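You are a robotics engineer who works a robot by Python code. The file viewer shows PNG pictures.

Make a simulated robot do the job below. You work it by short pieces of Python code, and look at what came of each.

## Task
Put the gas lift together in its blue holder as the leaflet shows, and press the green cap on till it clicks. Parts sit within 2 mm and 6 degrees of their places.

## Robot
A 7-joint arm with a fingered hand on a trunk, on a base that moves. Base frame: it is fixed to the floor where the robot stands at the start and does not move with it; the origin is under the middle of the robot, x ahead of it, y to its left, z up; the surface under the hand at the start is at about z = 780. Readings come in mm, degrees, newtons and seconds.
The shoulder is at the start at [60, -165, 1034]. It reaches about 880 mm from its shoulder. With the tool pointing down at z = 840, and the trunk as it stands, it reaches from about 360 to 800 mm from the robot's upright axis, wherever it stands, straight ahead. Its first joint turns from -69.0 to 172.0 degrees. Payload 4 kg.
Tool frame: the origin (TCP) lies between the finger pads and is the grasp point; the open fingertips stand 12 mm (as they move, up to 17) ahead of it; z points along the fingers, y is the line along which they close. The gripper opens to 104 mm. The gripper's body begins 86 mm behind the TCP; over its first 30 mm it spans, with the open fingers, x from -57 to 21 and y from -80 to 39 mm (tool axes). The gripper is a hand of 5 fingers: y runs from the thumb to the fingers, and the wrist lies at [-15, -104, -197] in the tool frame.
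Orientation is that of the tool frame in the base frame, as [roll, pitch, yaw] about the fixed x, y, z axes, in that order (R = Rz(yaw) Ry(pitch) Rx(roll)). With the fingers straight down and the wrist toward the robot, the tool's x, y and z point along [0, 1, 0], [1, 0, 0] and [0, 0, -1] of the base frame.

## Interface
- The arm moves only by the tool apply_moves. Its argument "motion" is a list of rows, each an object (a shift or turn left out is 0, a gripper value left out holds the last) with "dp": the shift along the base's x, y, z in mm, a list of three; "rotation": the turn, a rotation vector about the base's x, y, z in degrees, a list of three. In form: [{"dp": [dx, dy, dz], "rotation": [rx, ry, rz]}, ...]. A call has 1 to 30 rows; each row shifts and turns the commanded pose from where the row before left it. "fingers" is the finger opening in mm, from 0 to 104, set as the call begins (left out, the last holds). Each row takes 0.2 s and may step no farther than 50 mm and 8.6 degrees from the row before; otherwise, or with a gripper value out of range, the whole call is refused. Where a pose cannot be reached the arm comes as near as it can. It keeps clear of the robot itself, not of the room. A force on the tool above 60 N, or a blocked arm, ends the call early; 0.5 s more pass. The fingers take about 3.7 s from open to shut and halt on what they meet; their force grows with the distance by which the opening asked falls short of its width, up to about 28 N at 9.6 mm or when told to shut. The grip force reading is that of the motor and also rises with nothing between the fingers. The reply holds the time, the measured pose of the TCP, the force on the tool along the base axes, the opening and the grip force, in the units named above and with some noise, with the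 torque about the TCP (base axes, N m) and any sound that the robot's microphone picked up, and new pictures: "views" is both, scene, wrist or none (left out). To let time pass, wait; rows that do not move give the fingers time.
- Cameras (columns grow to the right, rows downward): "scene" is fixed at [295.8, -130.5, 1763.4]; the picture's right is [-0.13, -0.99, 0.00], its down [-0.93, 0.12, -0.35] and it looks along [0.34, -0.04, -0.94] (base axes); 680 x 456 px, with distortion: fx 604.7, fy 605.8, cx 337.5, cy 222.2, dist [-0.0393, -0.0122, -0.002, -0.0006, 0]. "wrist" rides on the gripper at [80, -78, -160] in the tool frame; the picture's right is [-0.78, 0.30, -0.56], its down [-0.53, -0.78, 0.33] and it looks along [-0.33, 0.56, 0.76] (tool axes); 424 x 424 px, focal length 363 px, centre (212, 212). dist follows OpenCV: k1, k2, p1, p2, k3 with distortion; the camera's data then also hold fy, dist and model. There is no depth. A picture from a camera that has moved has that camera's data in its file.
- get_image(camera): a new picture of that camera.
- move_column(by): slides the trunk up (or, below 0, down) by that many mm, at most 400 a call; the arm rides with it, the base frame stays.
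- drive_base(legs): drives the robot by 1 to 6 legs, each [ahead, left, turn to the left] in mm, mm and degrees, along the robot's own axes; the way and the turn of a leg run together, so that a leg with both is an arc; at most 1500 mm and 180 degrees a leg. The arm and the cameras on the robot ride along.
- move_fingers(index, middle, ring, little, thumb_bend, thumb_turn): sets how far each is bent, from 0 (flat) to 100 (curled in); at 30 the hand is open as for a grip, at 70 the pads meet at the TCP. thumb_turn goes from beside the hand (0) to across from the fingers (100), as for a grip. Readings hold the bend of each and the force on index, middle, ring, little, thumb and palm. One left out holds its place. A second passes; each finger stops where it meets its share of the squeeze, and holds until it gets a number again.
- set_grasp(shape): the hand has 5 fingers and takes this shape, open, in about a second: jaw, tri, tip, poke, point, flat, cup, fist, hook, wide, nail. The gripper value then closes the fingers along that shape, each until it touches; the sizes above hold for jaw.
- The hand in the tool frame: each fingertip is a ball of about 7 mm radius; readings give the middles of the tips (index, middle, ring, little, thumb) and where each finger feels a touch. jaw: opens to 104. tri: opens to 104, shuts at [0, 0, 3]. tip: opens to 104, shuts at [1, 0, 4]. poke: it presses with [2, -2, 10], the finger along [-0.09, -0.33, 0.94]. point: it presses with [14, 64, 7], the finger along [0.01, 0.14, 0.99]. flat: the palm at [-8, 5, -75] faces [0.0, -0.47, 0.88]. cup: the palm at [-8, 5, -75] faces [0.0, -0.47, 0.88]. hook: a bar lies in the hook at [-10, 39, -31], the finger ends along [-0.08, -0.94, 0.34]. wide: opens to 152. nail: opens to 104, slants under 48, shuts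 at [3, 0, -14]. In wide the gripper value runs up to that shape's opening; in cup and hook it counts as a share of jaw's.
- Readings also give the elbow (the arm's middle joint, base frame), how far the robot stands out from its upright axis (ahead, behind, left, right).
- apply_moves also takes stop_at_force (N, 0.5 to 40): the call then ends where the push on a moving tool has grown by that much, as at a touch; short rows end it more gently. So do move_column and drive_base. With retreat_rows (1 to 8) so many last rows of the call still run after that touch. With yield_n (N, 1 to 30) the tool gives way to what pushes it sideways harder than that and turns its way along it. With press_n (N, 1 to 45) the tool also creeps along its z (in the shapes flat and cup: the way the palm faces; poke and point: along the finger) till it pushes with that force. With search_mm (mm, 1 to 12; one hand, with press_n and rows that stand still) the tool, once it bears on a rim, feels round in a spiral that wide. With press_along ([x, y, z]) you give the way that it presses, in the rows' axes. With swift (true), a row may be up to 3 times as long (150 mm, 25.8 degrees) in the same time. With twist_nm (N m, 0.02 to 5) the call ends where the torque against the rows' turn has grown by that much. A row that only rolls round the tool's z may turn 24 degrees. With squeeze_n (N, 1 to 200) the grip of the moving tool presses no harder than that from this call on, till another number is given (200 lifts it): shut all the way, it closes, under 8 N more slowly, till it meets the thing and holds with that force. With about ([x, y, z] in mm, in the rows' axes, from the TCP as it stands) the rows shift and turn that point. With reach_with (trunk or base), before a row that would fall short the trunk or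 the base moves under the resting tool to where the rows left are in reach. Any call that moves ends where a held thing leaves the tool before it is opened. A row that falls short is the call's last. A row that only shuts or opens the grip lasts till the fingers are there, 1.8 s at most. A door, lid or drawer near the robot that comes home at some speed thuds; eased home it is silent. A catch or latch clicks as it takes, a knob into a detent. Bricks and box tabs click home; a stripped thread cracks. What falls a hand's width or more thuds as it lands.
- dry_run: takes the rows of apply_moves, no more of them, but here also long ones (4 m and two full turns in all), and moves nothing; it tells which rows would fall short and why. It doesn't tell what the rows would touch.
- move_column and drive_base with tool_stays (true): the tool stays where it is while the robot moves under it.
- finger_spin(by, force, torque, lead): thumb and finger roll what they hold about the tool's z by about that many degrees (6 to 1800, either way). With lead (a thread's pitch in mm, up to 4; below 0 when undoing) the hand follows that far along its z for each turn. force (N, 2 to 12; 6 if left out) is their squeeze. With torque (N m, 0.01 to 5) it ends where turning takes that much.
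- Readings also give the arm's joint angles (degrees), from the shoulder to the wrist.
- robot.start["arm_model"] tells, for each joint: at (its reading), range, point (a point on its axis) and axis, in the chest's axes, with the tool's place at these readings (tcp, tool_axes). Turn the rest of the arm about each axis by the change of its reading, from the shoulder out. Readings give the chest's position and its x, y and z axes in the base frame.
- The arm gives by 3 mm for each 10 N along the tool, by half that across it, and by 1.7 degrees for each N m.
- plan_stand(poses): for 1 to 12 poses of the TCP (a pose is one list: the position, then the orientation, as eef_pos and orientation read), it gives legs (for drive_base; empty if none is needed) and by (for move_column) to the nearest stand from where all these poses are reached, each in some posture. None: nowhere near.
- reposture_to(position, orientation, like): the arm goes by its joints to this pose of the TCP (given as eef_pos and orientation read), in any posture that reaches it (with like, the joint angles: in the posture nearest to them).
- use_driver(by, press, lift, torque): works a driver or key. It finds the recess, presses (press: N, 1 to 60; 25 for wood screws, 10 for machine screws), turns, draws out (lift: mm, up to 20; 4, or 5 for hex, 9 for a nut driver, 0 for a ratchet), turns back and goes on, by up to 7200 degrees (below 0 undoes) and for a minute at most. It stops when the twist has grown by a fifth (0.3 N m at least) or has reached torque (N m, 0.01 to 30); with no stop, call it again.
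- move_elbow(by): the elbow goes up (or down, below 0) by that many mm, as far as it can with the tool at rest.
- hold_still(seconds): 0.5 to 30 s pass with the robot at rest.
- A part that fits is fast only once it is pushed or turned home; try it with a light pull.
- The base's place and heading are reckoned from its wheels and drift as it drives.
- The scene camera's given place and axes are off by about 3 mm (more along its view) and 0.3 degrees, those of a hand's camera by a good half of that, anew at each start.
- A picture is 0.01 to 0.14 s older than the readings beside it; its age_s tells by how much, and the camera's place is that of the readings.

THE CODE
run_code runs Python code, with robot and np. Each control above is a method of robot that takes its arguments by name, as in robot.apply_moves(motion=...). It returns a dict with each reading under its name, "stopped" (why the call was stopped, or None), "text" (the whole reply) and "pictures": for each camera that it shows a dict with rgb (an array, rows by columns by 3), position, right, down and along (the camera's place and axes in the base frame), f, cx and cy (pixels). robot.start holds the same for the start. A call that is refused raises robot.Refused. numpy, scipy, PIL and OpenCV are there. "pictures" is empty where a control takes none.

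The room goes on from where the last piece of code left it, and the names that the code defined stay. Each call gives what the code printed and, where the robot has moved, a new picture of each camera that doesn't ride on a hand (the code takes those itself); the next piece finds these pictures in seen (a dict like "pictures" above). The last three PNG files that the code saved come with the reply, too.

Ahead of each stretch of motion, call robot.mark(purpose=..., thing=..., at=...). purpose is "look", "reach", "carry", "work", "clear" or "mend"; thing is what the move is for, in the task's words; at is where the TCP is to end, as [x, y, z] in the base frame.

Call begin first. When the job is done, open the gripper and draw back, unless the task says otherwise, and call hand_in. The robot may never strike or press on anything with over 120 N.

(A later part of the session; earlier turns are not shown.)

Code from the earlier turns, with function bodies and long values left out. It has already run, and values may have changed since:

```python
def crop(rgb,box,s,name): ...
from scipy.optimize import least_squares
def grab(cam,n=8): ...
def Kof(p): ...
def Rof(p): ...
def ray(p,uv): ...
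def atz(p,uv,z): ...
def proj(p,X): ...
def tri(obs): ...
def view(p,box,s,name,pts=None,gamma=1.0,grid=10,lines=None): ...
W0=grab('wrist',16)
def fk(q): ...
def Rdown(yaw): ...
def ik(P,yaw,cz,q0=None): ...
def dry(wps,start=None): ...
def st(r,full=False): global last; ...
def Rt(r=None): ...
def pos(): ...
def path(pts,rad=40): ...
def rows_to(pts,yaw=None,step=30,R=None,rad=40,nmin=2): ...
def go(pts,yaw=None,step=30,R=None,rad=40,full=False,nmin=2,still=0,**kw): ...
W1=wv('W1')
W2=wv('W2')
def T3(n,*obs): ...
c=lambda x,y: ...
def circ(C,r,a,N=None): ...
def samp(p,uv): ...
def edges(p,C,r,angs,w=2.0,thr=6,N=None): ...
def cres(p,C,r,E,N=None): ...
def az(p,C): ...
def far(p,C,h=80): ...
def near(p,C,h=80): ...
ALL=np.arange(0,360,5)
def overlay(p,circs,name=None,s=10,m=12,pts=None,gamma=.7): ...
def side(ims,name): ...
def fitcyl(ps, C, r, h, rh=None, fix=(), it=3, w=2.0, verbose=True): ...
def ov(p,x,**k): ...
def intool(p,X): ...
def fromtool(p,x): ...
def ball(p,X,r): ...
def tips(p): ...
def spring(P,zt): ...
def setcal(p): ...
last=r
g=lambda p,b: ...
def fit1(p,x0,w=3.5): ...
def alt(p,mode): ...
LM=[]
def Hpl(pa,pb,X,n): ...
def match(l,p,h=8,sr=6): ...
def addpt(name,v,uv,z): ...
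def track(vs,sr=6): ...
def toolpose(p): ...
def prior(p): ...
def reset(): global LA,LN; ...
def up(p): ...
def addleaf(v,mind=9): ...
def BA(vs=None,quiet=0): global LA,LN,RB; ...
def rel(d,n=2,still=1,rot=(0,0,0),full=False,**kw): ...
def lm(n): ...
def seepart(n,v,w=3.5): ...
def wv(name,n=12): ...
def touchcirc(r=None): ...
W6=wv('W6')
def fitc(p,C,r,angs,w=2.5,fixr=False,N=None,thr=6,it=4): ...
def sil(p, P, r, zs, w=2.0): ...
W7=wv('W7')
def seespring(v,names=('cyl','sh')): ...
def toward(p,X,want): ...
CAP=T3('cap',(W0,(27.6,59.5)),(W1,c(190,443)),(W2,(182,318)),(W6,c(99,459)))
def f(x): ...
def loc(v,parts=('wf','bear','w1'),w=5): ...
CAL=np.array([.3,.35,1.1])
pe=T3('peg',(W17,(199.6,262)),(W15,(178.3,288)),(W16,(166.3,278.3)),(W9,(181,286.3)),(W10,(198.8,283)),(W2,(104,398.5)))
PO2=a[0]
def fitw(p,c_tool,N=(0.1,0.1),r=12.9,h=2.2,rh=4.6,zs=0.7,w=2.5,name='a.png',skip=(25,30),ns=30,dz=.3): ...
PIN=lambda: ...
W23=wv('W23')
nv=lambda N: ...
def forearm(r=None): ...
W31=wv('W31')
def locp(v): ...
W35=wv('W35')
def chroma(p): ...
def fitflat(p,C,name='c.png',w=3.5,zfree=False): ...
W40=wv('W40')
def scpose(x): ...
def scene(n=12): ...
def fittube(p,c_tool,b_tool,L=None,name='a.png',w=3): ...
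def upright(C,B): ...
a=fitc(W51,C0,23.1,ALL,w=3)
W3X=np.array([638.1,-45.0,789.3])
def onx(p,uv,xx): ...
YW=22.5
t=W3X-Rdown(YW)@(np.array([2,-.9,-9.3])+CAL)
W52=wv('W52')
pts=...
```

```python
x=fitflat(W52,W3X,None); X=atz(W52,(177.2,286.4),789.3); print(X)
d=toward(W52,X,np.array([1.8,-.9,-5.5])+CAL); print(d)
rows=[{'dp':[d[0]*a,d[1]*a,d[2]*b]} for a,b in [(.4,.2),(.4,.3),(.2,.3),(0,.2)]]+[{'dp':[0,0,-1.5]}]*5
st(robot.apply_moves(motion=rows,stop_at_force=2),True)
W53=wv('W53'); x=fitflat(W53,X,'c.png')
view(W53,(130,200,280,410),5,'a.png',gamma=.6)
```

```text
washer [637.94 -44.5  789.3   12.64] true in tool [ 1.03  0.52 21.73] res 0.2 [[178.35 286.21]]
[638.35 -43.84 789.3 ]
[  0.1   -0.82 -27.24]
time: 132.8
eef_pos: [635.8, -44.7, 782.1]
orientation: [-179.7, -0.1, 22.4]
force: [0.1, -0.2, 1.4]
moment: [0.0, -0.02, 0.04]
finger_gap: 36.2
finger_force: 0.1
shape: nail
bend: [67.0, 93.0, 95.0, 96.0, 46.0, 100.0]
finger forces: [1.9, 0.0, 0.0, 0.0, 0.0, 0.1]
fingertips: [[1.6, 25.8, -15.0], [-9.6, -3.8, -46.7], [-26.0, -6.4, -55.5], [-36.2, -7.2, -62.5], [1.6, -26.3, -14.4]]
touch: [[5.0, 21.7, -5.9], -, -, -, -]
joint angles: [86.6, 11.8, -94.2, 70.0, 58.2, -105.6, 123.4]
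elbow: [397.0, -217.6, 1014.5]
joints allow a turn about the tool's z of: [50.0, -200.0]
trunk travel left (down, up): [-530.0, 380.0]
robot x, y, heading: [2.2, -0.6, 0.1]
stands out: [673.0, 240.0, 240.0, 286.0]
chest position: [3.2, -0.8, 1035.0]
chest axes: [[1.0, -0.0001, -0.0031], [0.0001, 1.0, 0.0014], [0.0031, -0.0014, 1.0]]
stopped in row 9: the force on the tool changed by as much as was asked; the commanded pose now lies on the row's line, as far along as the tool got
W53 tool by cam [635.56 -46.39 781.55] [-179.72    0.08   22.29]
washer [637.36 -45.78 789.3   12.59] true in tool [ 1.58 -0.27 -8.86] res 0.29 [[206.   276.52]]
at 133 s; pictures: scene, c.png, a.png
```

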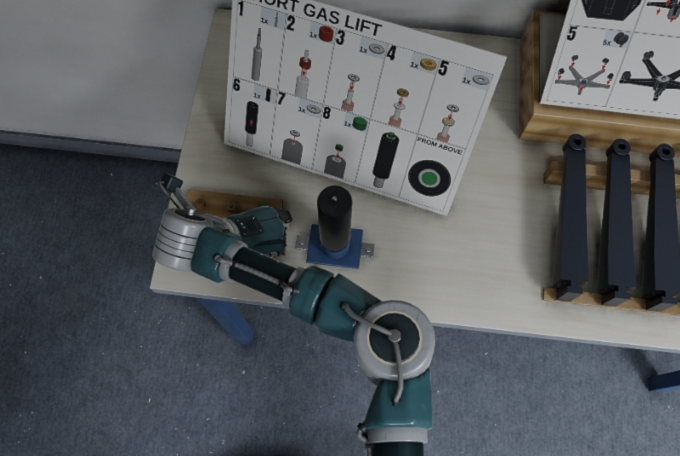

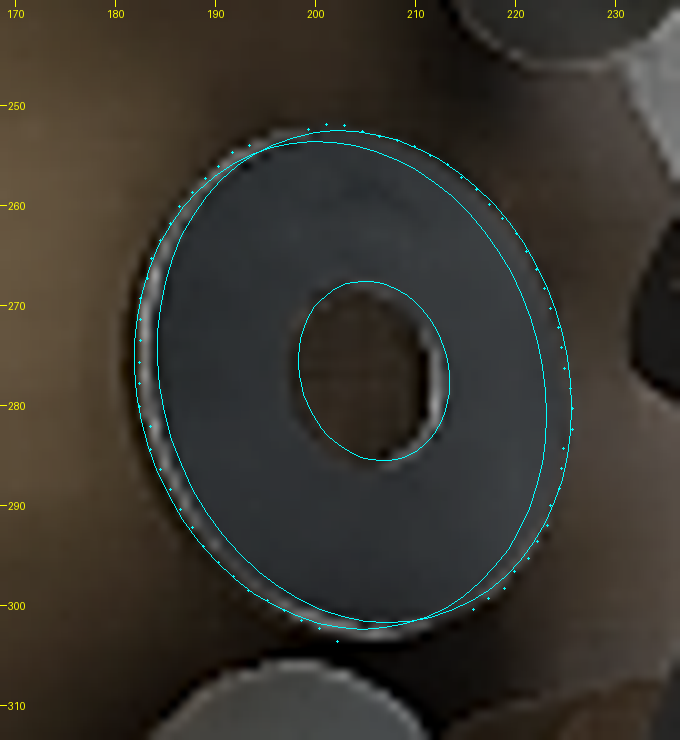

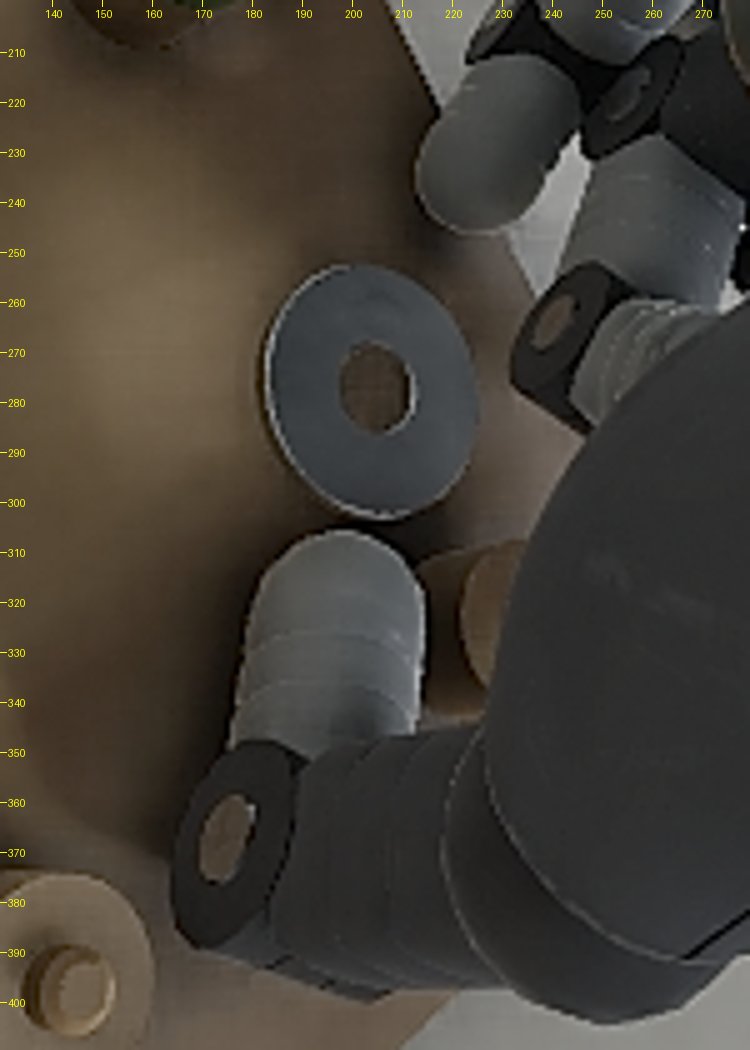

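```python
st(robot.apply_moves(motion=[{'dp':[0,0,0]}]*3,press_n=4))
st(robot.apply_moves(motion=[{'dp':[0,0,0]}],fingers=0,squeeze_n=5,press_n=4)); print(last['fingertips'])
W54=wv('W54'); view(W54,(160,220,260,340),7,'b.png',gamma=.6)
if last['finger_gap']>17:
    robot.mark(purpose='carry',thing='third washer',at=[614,-171,980])
    st(robot.apply_moves(motion=[{'dp':[0,0,8]}]*2)); print(last['fingertips'])
    W55=wv('W55'); view(W55,(160,220,260,340),7,'a.png',gamma=.6)
```

```text
t 133.5 pos [636.1, -45.2, 782.2] ori [-179.7, -0.1, 22.4] F [-0.9, 1.0, 2.0] gap 35.7 ff [2.3, 0.0, 0.1, 0.0, 0.0, 0.1] stop None
   > mean force: [-0.03, 0.36, 2.91]
   > touch: [[5.5, 21.1, -6.0], -, -, -, -]
   > joints allow a turn about the tool's z of: [50.0, -200.0]
t 135.1 pos [636.3, -45.5, 781.3] ori [-179.7, -0.1, 22.4] F [-0.6, -1.0, 5.4] gap 20.9 ff [7.8, 0.1, 0.1, 0.0, 6.4, 0.0] stop None
   > touch: [[3.5, 13.2, -9.2], -, -, -, [2.4, -14.4, -8.0]]
   > joints allow a turn about the tool's z of: [50.0, -200.0]
[[3.2, 17.6, -13.9], [-8.3, -3.9, -50.3], [-25.3, -7.3, -59.1], [-35.4, -8.4, -65.4], [2.6, -19.4, -15.6]]
W54 tool by cam [635.6  -45.72 781.17] [-179.76    0.06   22.37]
t 135.9 pos [635.9, -46.4, 795.9] ori [-179.5, -0.1, 22.4] F [-0.4, 0.0, 1.0] gap 19.4 ff [5.4, 0.0, 0.0, 0.1, 5.2, 0.0] stop None
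   > touch: [[2.3, 12.6, -7.7], -, -, -, [3.1, -12.8, -6.5]]
   > joints allow a turn about the tool's z of: [50.0, -200.0]
[[3.7, 16.5, -13.5], [-9.3, -3.2, -56.8], [-24.7, -6.6, -63.6], [-37.1, -6.6, -67.9], [2.6, -19.4, -15.6]]
W55 tool by cam [634.48 -45.47 794.44] [-179.59    0.07   22.36]
at 136 s; pictures: scene, b.png, a.png
```

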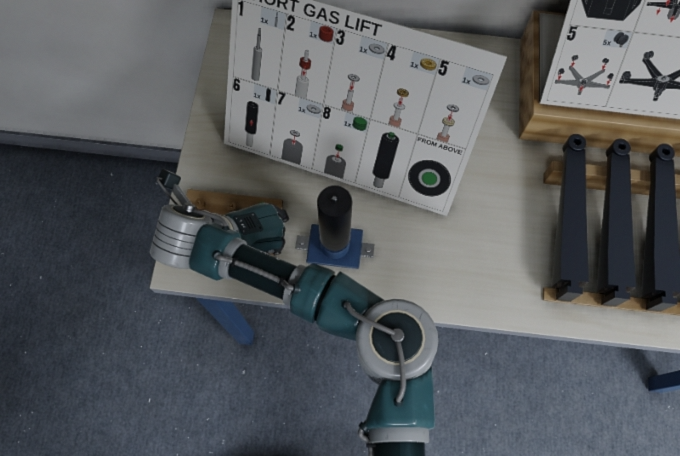

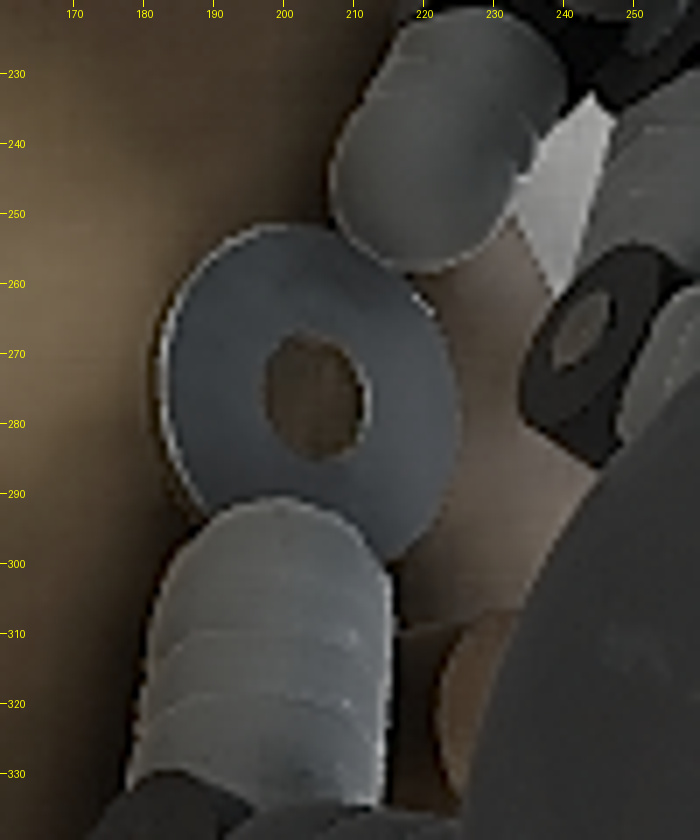

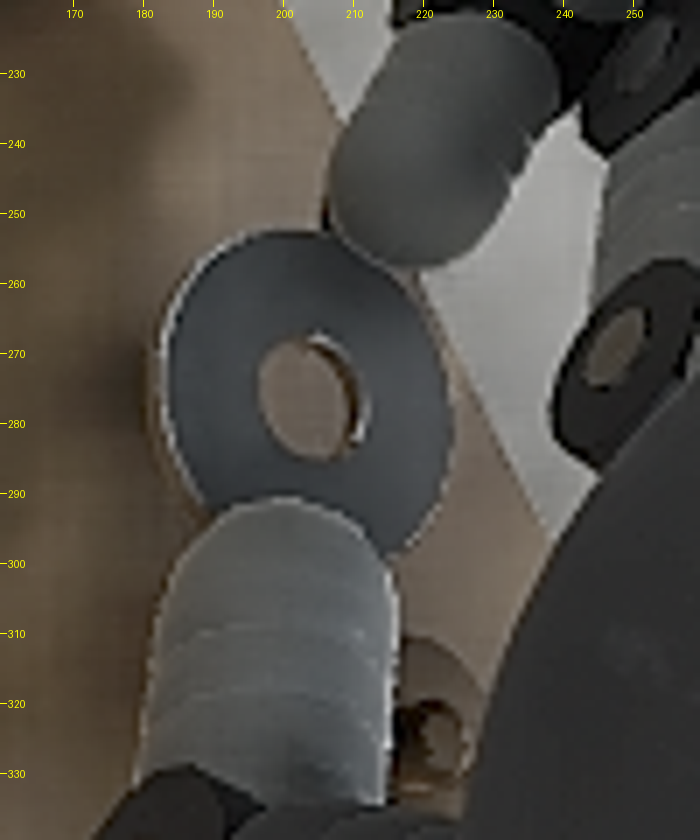

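```python
st(robot.hold_still(seconds=1.0))
W56=wv('W56')
h0=fitc(chroma(W55),fromtool(W55,[2.7,-.1,-7.4]),4.4,ALL,w=2.5); h1=fitc(chroma(W56),fromtool(W56,[2.7,-.1,-7.4]),4.4,ALL,w=2.5)
u0,u1=proj(W55,h0[0])[0],proj(W56,h1[0])[0]; print(u0,u1)
side([view(W,(170,235,240,315),8,None,gamma=.6) for W in (W55,W56)],'c.png')
if np.linalg.norm(u0-u1)<.7 and last['finger_gap']>17.5:
    tgt=PIN()-Rdown(100)@np.array([2.7,-.1,-4.5])+[0,0,7]+[0,1.4,0]; print(tgt)
    p0=pos()
    go([p0+[0,6,110],[630,-50,1020],[tgt[0],tgt[1],1028],tgt],yaw=100,step=26,rad=40,still=2)
    W57=wv('W57'); locp('W57')
    x=fitw(W57,[2.6,-.1,-7.4],w=2,zs=.2); e=PIN()-(x[:3]-3*nv(x[3:])); print('pin-hole',e)
    view(W57,(110,225,250,345),8,'b.png',gamma=.6,pts=np.vstack([proj(W57,circ(PIN(),2.5,ALL[::3])),proj(W57,circ(a[0],a[1],ALL))]))
```

```text
t 136.9 pos [636.1, -46.5, 796.0] ori [-179.5, -0.1, 22.4] F [-0.5, -0.1, -0.2] gap 19.4 ff [5.3, 0.1, 0.1, 0.1, 5.3, 0.0] stop None
   > mean force: [0.19, 0.17, -0.06]
   > touch: [[2.1, 12.6, -7.4], -, -, -, [3.5, -12.8, -6.8]]
W56 tool by cam [634.62 -45.56 794.62] [-179.59    0.05   22.36]
[203.56 276.63] [203.47 276.47]
[ 613.07 -171.48  996.43]
t 141.0 pos [612.8, -171.5, 996.0] ori [179.3, 0.0, 99.9] F [-0.3, -0.5, 0.4] gap 19.4 ff [5.3, 0.1, 0.0, 0.0, 5.3, 0.0] stop None
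   > mean force: [-0.23, 0.31, 0.17]
   > touch: [[2.5, 12.9, -6.9], -, -, -, [3.3, -12.9, -7.4]]
   > joints allow a turn about the tool's z of: [130.0, -110.0]
W57 tool by cam [ 613.08 -173.15  996.33] [179.34   0.09  99.74]
{'W57': 67} W57 [ 0.01  0.37 -0.38  0.03  0.01 -0.08] tool-eef [ 0.41 -1.27  0.01] mount [-0.08  0.09  0.01] res px 0.02 0.13 pin [ 612.5  -170.24  993.93]
top [ 612.61 -170.3  1003.38] in tool [ 2.52 -0.08 -7.38] normal in tool deg [0.52 3.14] res 0.12
pin-hole [ 0.    0.11 -6.45]
at 141 s; pictures: scene, c.png, a.png, b.png
```

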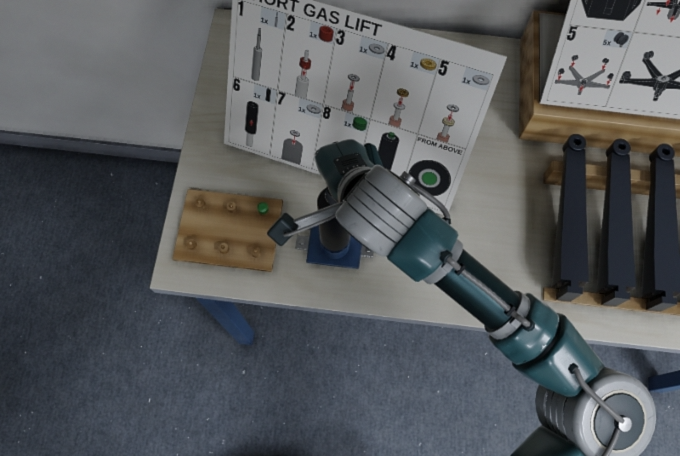

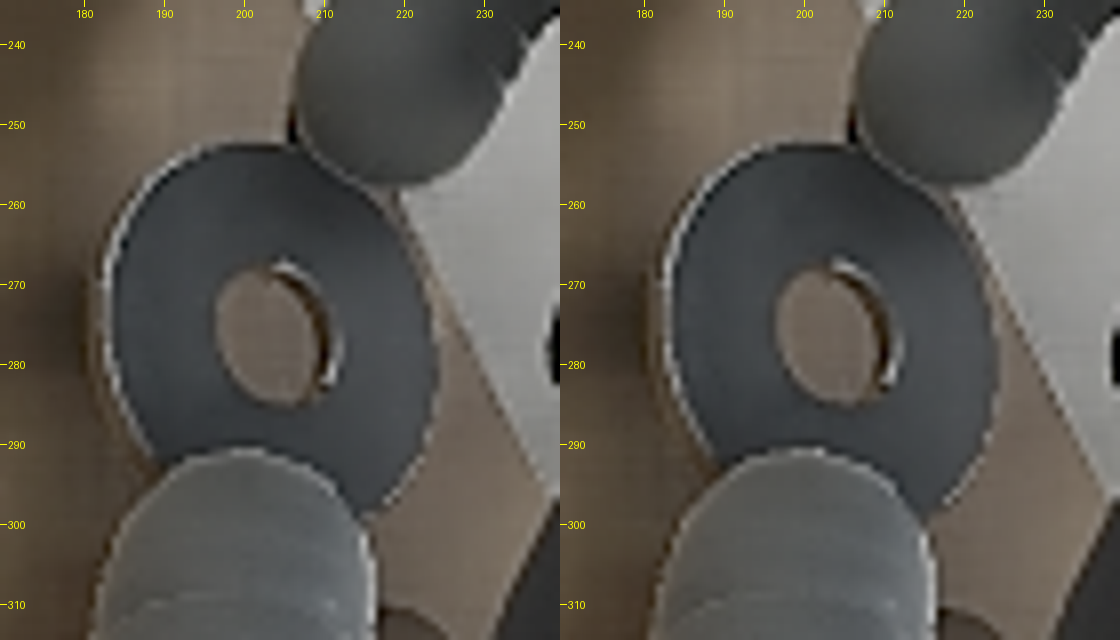

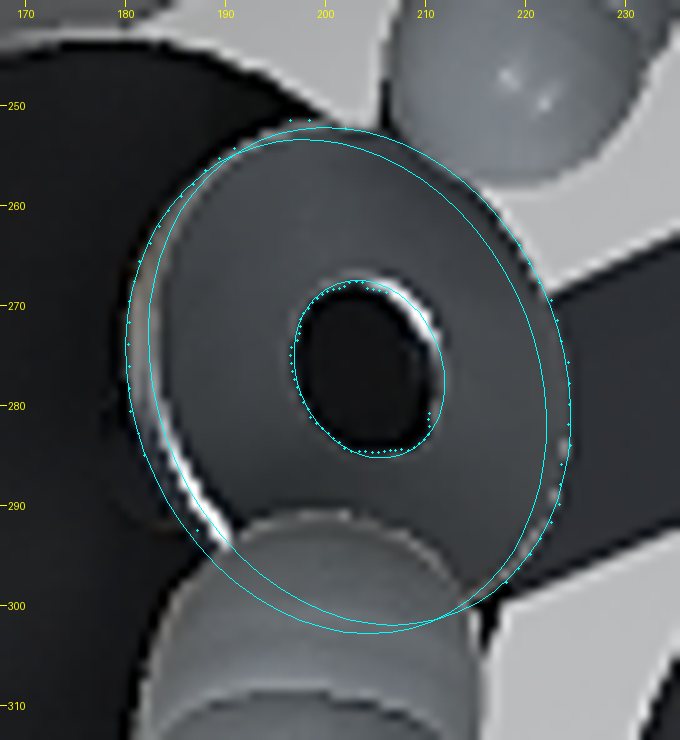

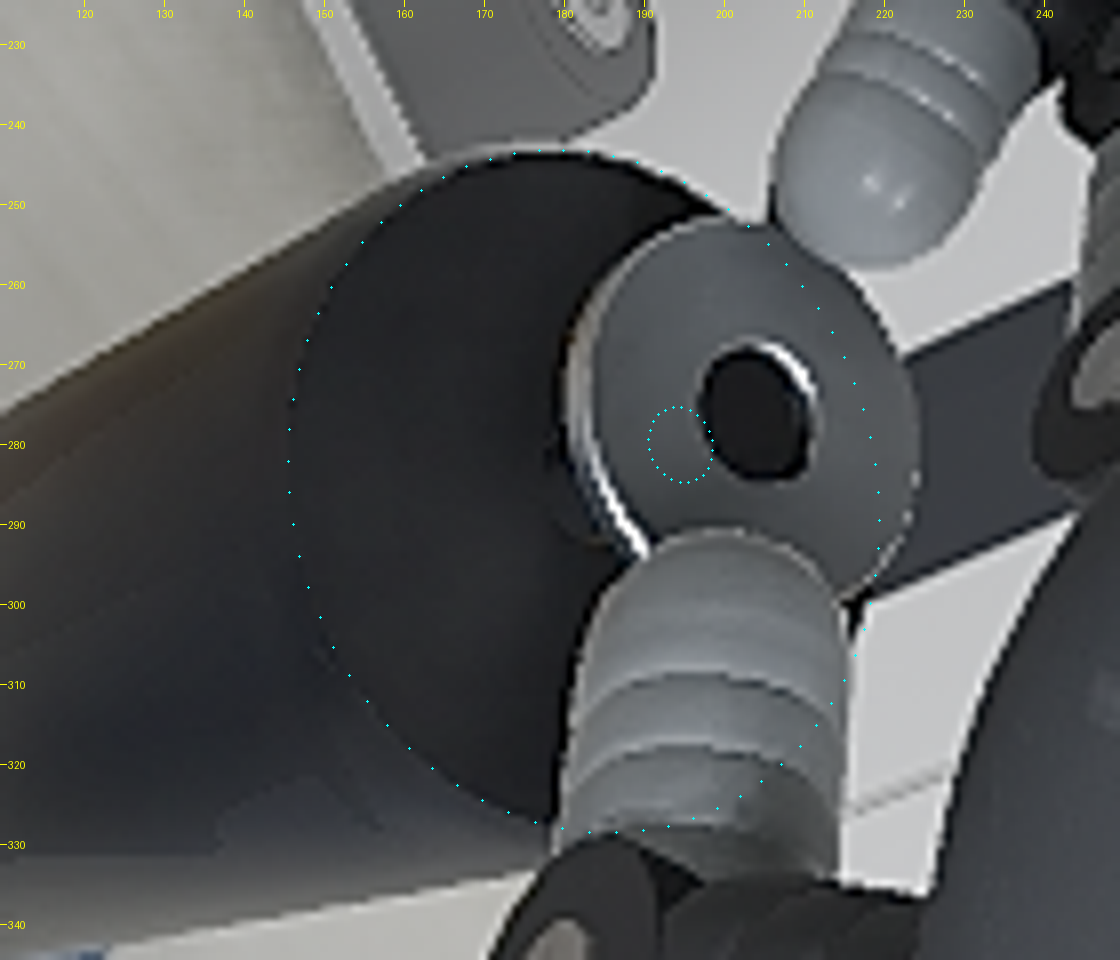

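```python
st(robot.apply_moves(motion=[{'dp':[0,-.1,-2.5]},{'dp':[0,0,-3]}]+[{'dp':[0,0,-2]}]*4+[{'dp':[0,0,-1.3]}]*3,stop_at_force=2),True)
W58=wv('W58'); locp('W58'); x=fitw(W58,[2.6,-.1,-7.4],w=2,zs=.2)
view(W58,(130,215,270,345),8,'b.png',gamma=.6,pts=proj(W58,circ(PIN(),2.5,ALL[::3])))
```

```text
time: 143.2
eef_pos: [614.0, -171.8, 977.7]
orientation: [179.3, 0.0, 99.8]
force: [-0.4, -1.0, 1.0]
moment: [0.0, 0.0, 0.03]
finger_gap: 19.8
finger_force: 4.6
shape: nail
bend: [72.0, 100.0, 100.0, 100.0, 50.0, 100.0]
finger forces: [5.8, 0.0, 0.0, 0.0, 5.7, 0.1]
fingertips: [[3.7, 16.5, -13.5], [-9.3, -3.2, -56.8], [-24.7, -6.6, -63.6], [-37.5, -6.2, -69.4], [2.6, -19.4, -15.6]]
touch: [[1.9, 12.7, -7.9], -, -, -, [2.9, -13.5, -8.2]]
joint angles: [99.6, 50.1, -78.9, 96.0, 75.5, -77.3, 36.9]
elbow: [287.5, -413.1, 1075.5]
joints allow a turn about the tool's z of: [140.0, -110.0]
trunk travel left (down, up): [-530.0, 380.0]
robot x, y, heading: [2.2, -0.6, 0.1]
stands out: [672.0, 240.0, 240.0, 489.0]
chest position: [2.8, -2.3, 1033.9]
chest axes: [[1.0, 0.0, -0.0025], [0.0, 1.0, 0.0028], [0.0025, -0.0028, 1.0]]
W58 tool by cam [ 615.11 -172.37  978.83] [179.3    0.06  99.78]
{'W58': 61} W58 [-1.18 -0.41 -0.31 -0.02  0.05 -0.04] tool-eef [-0.08 -1.17  0.9 ] mount [-0.08  0.08  0.01] res px 0.02 0.13 pin [ 612.53 -170.23  993.92]
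top [ 613.26 -170.28  986.  ] in tool [ 2.75 -0.1  -7.4 ] normal in tool deg [-0.38  0.19] res 0.27
at 143 s; pictures: scene, a.png, b.png
```

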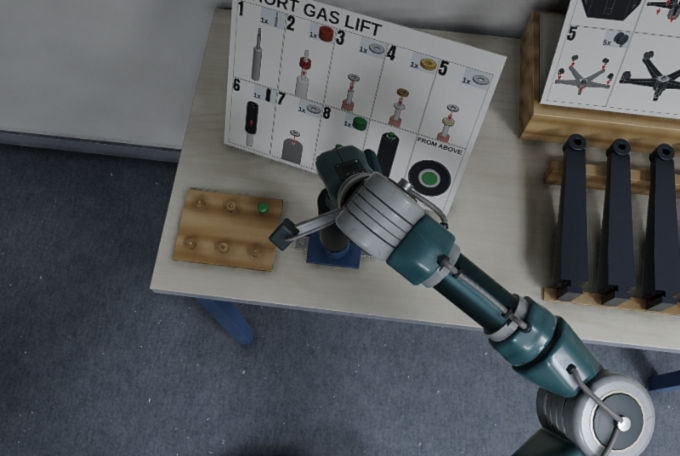

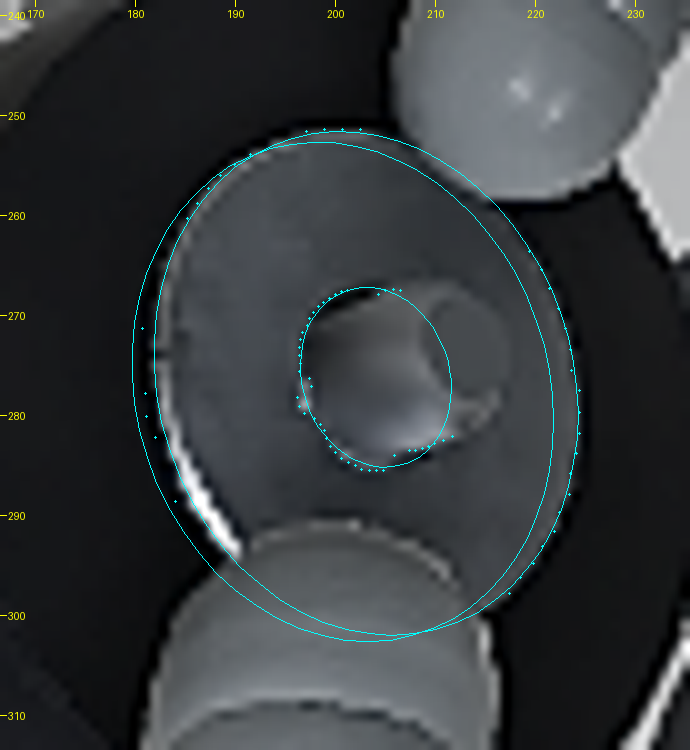

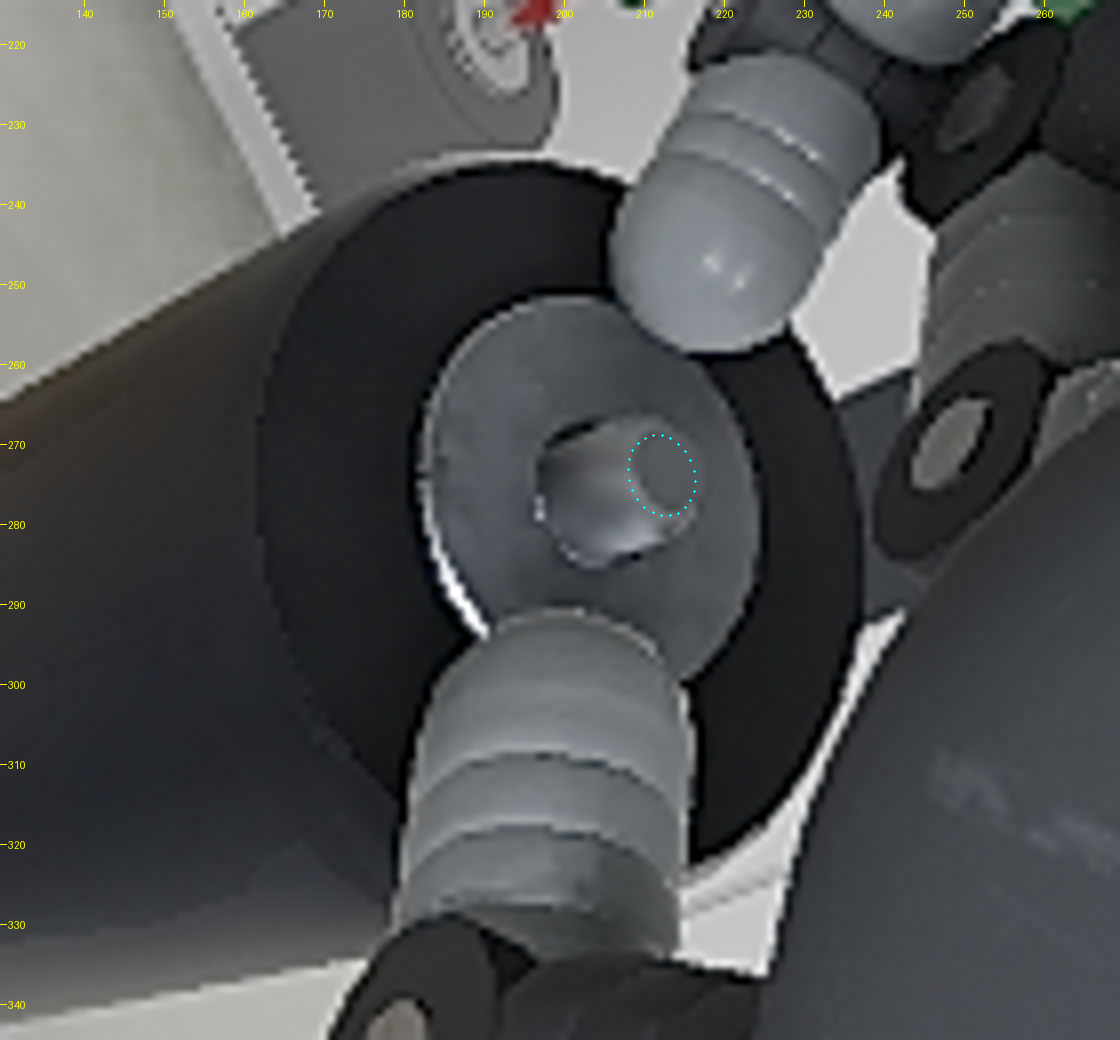

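```python
robot.mark(purpose='clear',thing='third washer',at=[614,-171,1010])
st(robot.apply_moves(motion=[{'dp':[0,0,0]}],fingers=36))
W59=wv('W59'); view(W59,(130,215,270,345),6,'b.png',gamma=.6)
def green(p):
    q=dict(p); a=p['fl']; ch=np.clip((a[...,1]-a[...,0])/(a[...,0]+a[...,1]+12),-.1,.2)*400; q['fl']=np.dstack([ch]*3); return q
vs=[W0,W1,W6,W7,W23,W31,W40,W57]
cp=fitcyl([green(W) for W in vs],[688,-54.5,807],9,8,None,w=2.5)
side([overlay(W,[(cp[:3],cp[3]),(cp[:3]-[0,0,cp[4]],cp[3]),(np.r_[cp[:2],786.3],8)],s=8,m=6) for W in (W0,W2,W52)],'a.png')
```

```text
t 144.8 pos [613.9, -171.8, 977.5] ori [179.4, 0.0, 99.8] F [-0.6, 0.5, 0.2] gap 35.6 ff [0.3, 0.1, 0.0, 0.0, 0.0, 0.0] stop None
   > mean force: [-0.03, -0.08, 0.28]
   > joints allow a turn about the tool's z of: [140.0, -110.0]
W59 tool by cam [ 615.03 -172.38  978.73] [179.36   0.05  99.77]
top [687.85 -54.97 808.91] r 8.89 h 11.1 hole r 0.0 res 0.2
at 145 s; pictures: scene, b.png, a.png
```

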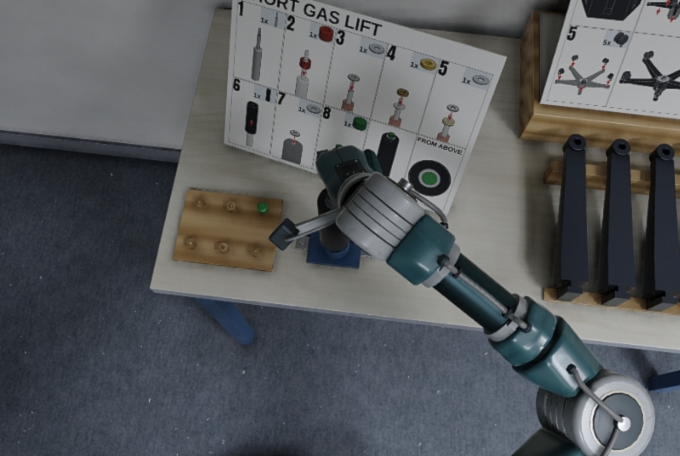

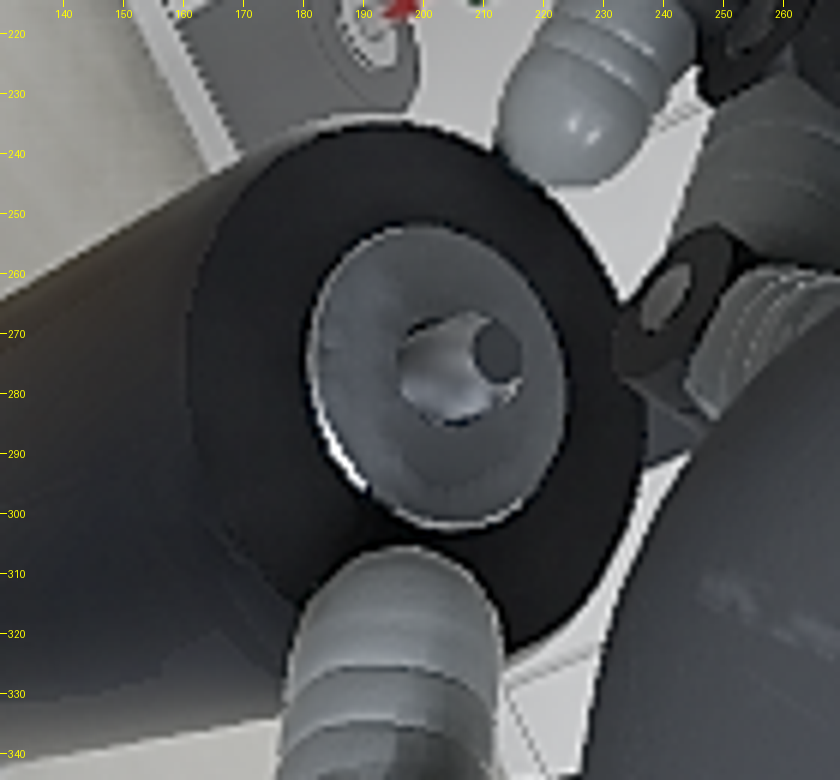

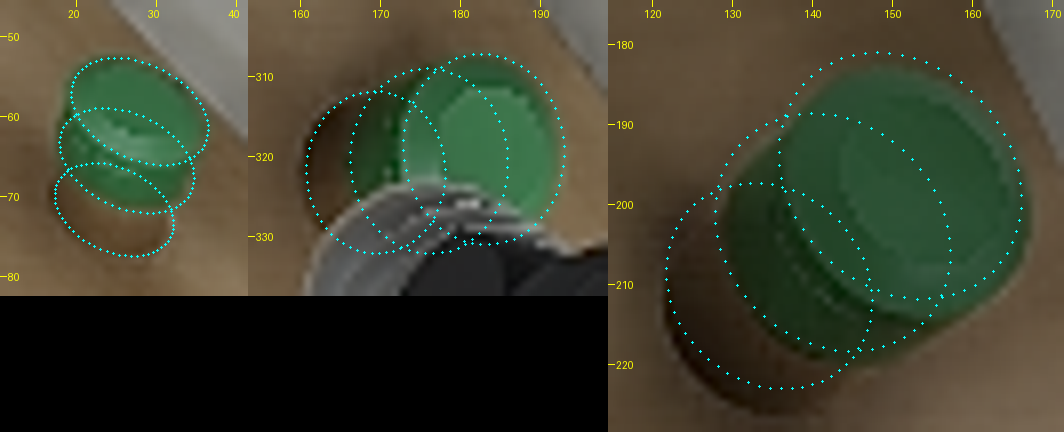

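```python
robot.mark(purpose='reach',thing='green cap',at=[688,-57,792])
CB=np.r_[cp[:2],798.0]
t=CB-Rdown(68)@(np.array([2.3,-.9,-6.2])+CAL)+[0,1,0]; t[2]=817
p0=pos()
go([p0+[0,0,48],[680,-60,1000],t+[0,0,60],t],yaw=68,step=32,rad=30,fingers=30,still=2)
forearm()
W60=wv('W60'); track(['W60'])
if sum('W60' in l['obs'] for l in LM)>=5: locp('W60')
def fitcap(p,C,name='a.png',w=3.5):
    q=green(p); tu=proj(p,fromtool(p,p['st']['fingertips'][4]))[0]; iu=proj(p,fromtool(p,p['st']['fingertips'][0]))[0]; x=np.r_[C[:2],9.]; z=C[2]
    for k in range(4):
        E=[edges(q,np.r_[x[:2],z+10.6],x[2],far(p,C,85),w if k==0 else 1.5,thr=20),edges(q,np.r_[x[:2],z],x[2],near(p,C,85),w if k==0 else 1.5,thr=20)]
        E=[e[(np.linalg.norm(e-tu,axis=1)>20)&(np.linalg.norm(e-iu,axis=1)>15)] for e in E]
        s=least_squares(lambda y:np.r_[cres(p,np.r_[y[:2],z+10.6],y[2],E[0]),cres(p,np.r_[y[:2],z],y[2],E[1])],x,loss='soft_l1',f_scale=.25,diff_step=1e-5); x=s.x
    C=np.r_[x[:2],z]; print('cap bottom',C,'r',x[2].round(2),'true in tool',intool(p,C)-CAL,'res',np.median(abs(s.fun)).round(2))
    overlay(p,[(C,x[2]),(C+[0,0,10.6],x[2])],name,pts=np.vstack(E),s=11,m=20); return C
C=fitcap(W60,CB,'b.png')
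d=toward(W60,C,np.array([2.3,-.9,-6.2])+CAL); print(d)
view(W60,(0,0,424,424),2.2,'a.png',gamma=.7,grid=20)
```

```text
t 148.2 pos [686.6, -56.1, 818.5] ori [-179.9, 0.2, 68.4] F [-0.5, -0.1, 1.1] gap 29.7 ff [0.0, 0.0, 0.0, 0.0, 0.0, 0.1] stop None
   > mean force: [0.06, -0.12, 0.13]
   > joints allow a turn about the tool's z of: [70.0, -120.0]
wrist [ 584.95  -31.25 1015.73] elbow [ 381.8 -279.  1029.5] axis distance 112.0
W60 tool by cam [686.07 -56.83 817.73] [-179.76    0.31   68.38]
{'W60': 11}
{'W60': 11} W60 [ 0.67  0.19  0.04  0.04  0.   -0.  ] tool-eef [ 0.26 -0.52 -0.72] mount [-0.09  0.08  0.  ] res px 0.02 0.13 pin [ 612.49 -170.22  993.91]
cap bottom [687.52 -55.97 798.  ] r 8.95 true in tool [ 0.65  0.1  18.68] res 0.12
[  0.19  -1.99 -24.87]
at 148 s; pictures: scene, b.png, a.png
```

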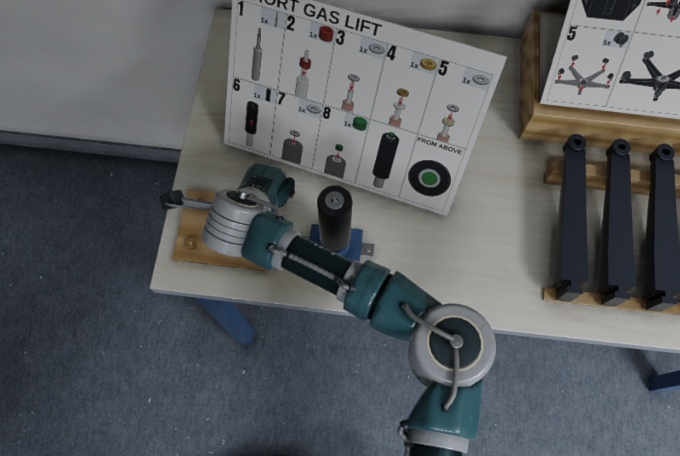

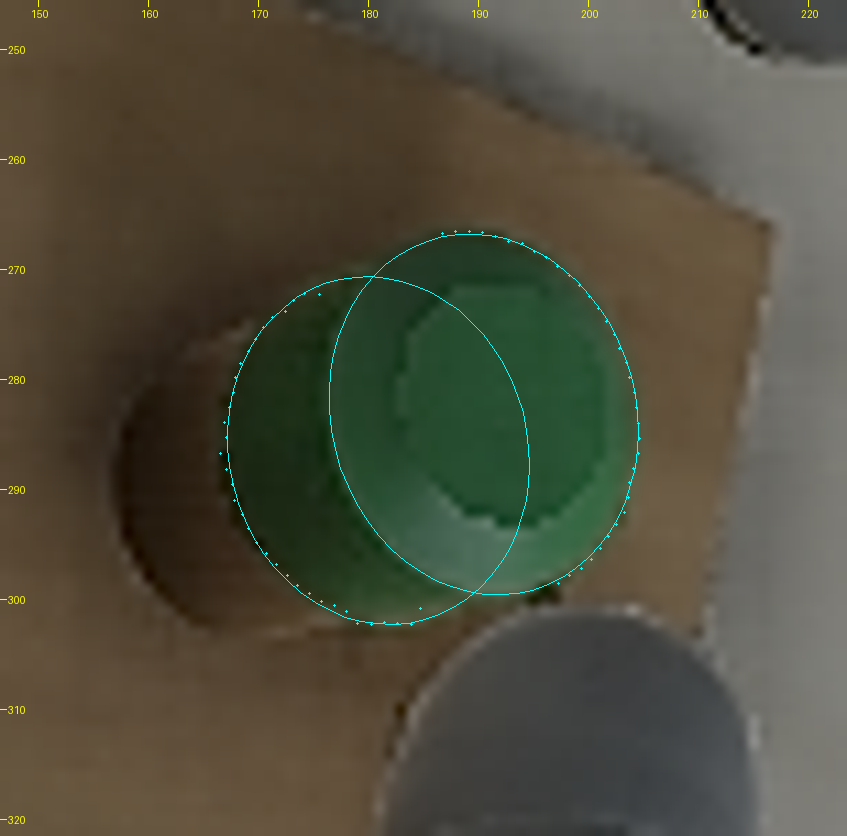

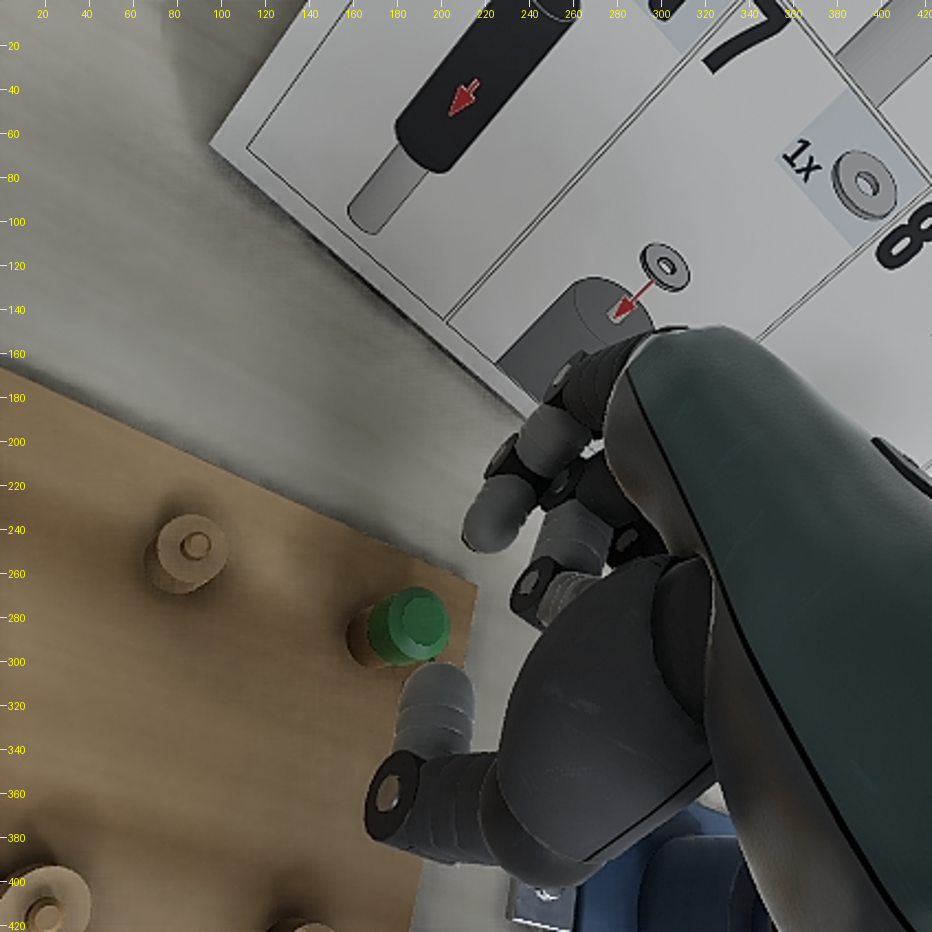

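```python
d=toward(W60,C,np.array([2.3,-.9,-6.9])+CAL)
rel(d,n=3,still=2,stop_at_force=2.5)
W61=wv('W61'); locp('W61'); C=fitcap(W61,C); print(last['fingertips'])
```

```text
t 149.8 pos [687.5, -56.7, 791.7] ori [-179.8, 0.2, 68.4] F [-0.2, 0.2, -0.1] gap 29.7 ff [0.0, 0.0, 0.0, 0.0, 0.1, 0.0] stop None
   > mean force: [0.18, 0.07, -0.2]
   > joints allow a turn about the tool's z of: [70.0, -120.0]
W61 tool by cam [687.03 -58.29 791.76] [-179.82    0.29   68.43]
{'W61': 3} W61 [-0.09  0.11 -0.37 -0.02 -0.01 -0.02] tool-eef [-0.62 -1.48 -0.32] mount [-0.08  0.08  0.  ] res px 0.02 0.13 pin [ 612.5  -170.22  993.94]
cap bottom [687.41 -56.14 798.  ] r 8.93 true in tool [ 1.76 -0.63 -7.73] res 0.22
[[2.3, 22.4, -12.9], [-8.6, -4.2, -47.4], [-25.1, -7.2, -56.2], [-37.1, -7.6, -62.0], [1.6, -23.7, -15.0]]
at 150 s; pictures: scene, a.png
```

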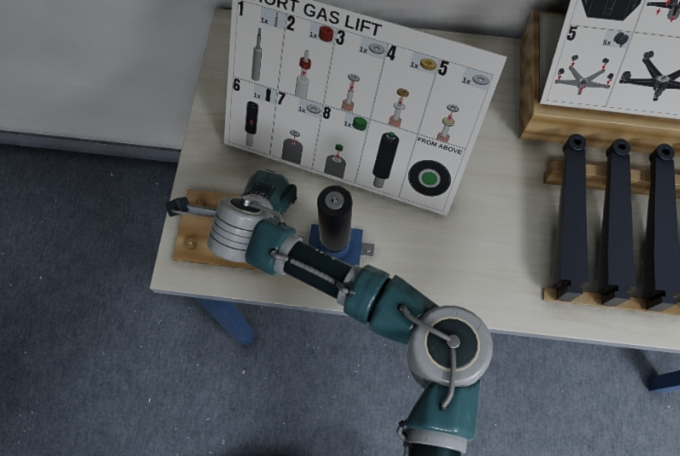

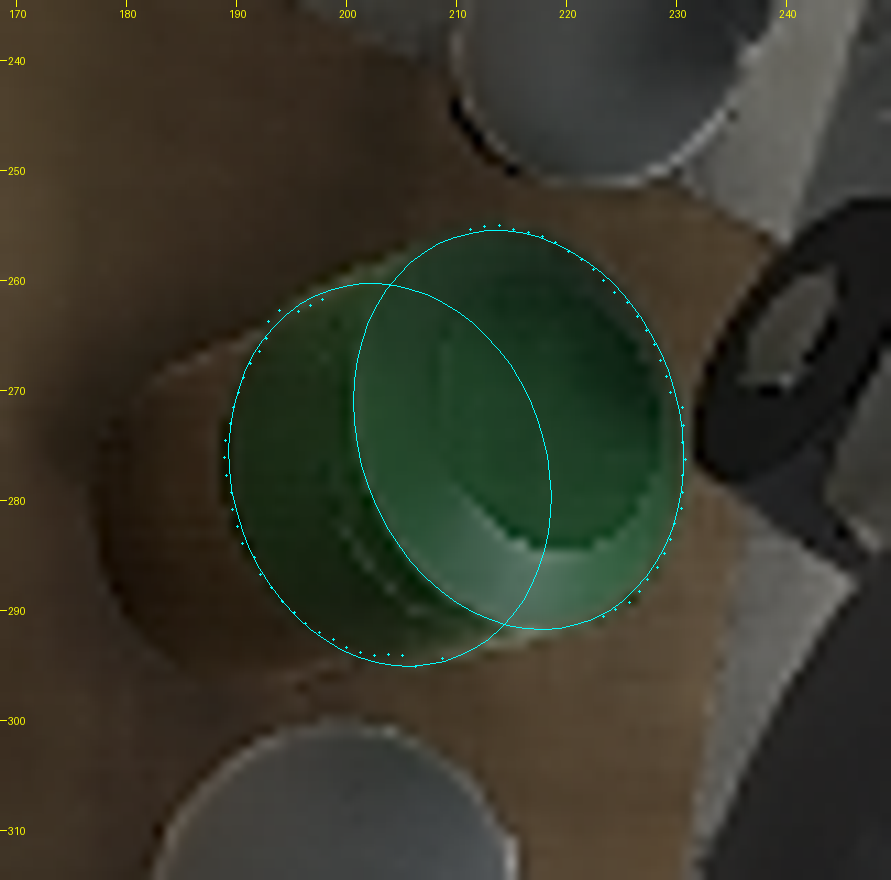

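```python
st(robot.apply_moves(motion=[{'dp':[0,0,0]}],fingers=0,squeeze_n=4.5)); print(last['fingertips'])
W62=wv('W62'); cb=intool(W61,C); C2=fitcap(W62,fromtool(W62,cb),'b.png')
if 9<last['finger_gap']<17:
    robot.mark(purpose='carry',thing='green cap',at=[614,-171,983])
    st(robot.apply_moves(motion=[{'dp':[0,0,6]},{'dp':[0,0,9]}]))
    W63=wv('W63'); C3=fitcap(W63,fromtool(W63,cb),'a.png')
```

```text
t 151.4 pos [687.5, -56.8, 791.9] ori [-179.8, 0.2, 68.4] F [-0.5, -0.3, 0.1] gap 11.9 ff [4.7, 0.0, 0.0, 0.0, 4.7, 0.0] stop None
   > mean force: [-0.12, -0.23, 0.17]
   > touch: [[3.3, 7.6, -13.8], -, -, -, [2.6, -10.0, -14.7]]
   > joints allow a turn about the tool's z of: [70.0, -120.0]
[[4.3, 11.4, -12.6], [-8.1, -4.2, -52.0], [-25.0, -7.0, -59.7], [-36.1, -8.0, -65.6], [3.5, -15.2, -15.2]]
W62 tool by cam [687.16 -58.41 791.98] [-179.83    0.29   68.43]
cap bottom [688.04 -55.76 798.6 ] r 8.95 true in tool [ 2.45 -0.52 -7.73] res 0.2
t 152.2 pos [685.8, -56.6, 808.1] ori [-179.8, 0.2, 68.4] F [-0.3, -0.2, 0.7] gap 11.7 ff [4.8, 0.0, 0.0, 0.0, 4.7, 0.0] stop None
   > touch: [[4.2, 8.1, -13.3], -, -, -, [2.4, -8.8, -15.0]]
   > joints allow a turn about the tool's z of: [70.0, -120.0]
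W63 tool by cam [685.85 -58.01 807.76] [-179.75    0.28   68.43]
cap bottom [686.84 -55.32 814.39] r 8.88 true in tool [ 2.52 -0.45 -7.73] res 0.11
at 152 s; pictures: scene, b.png, a.png
```

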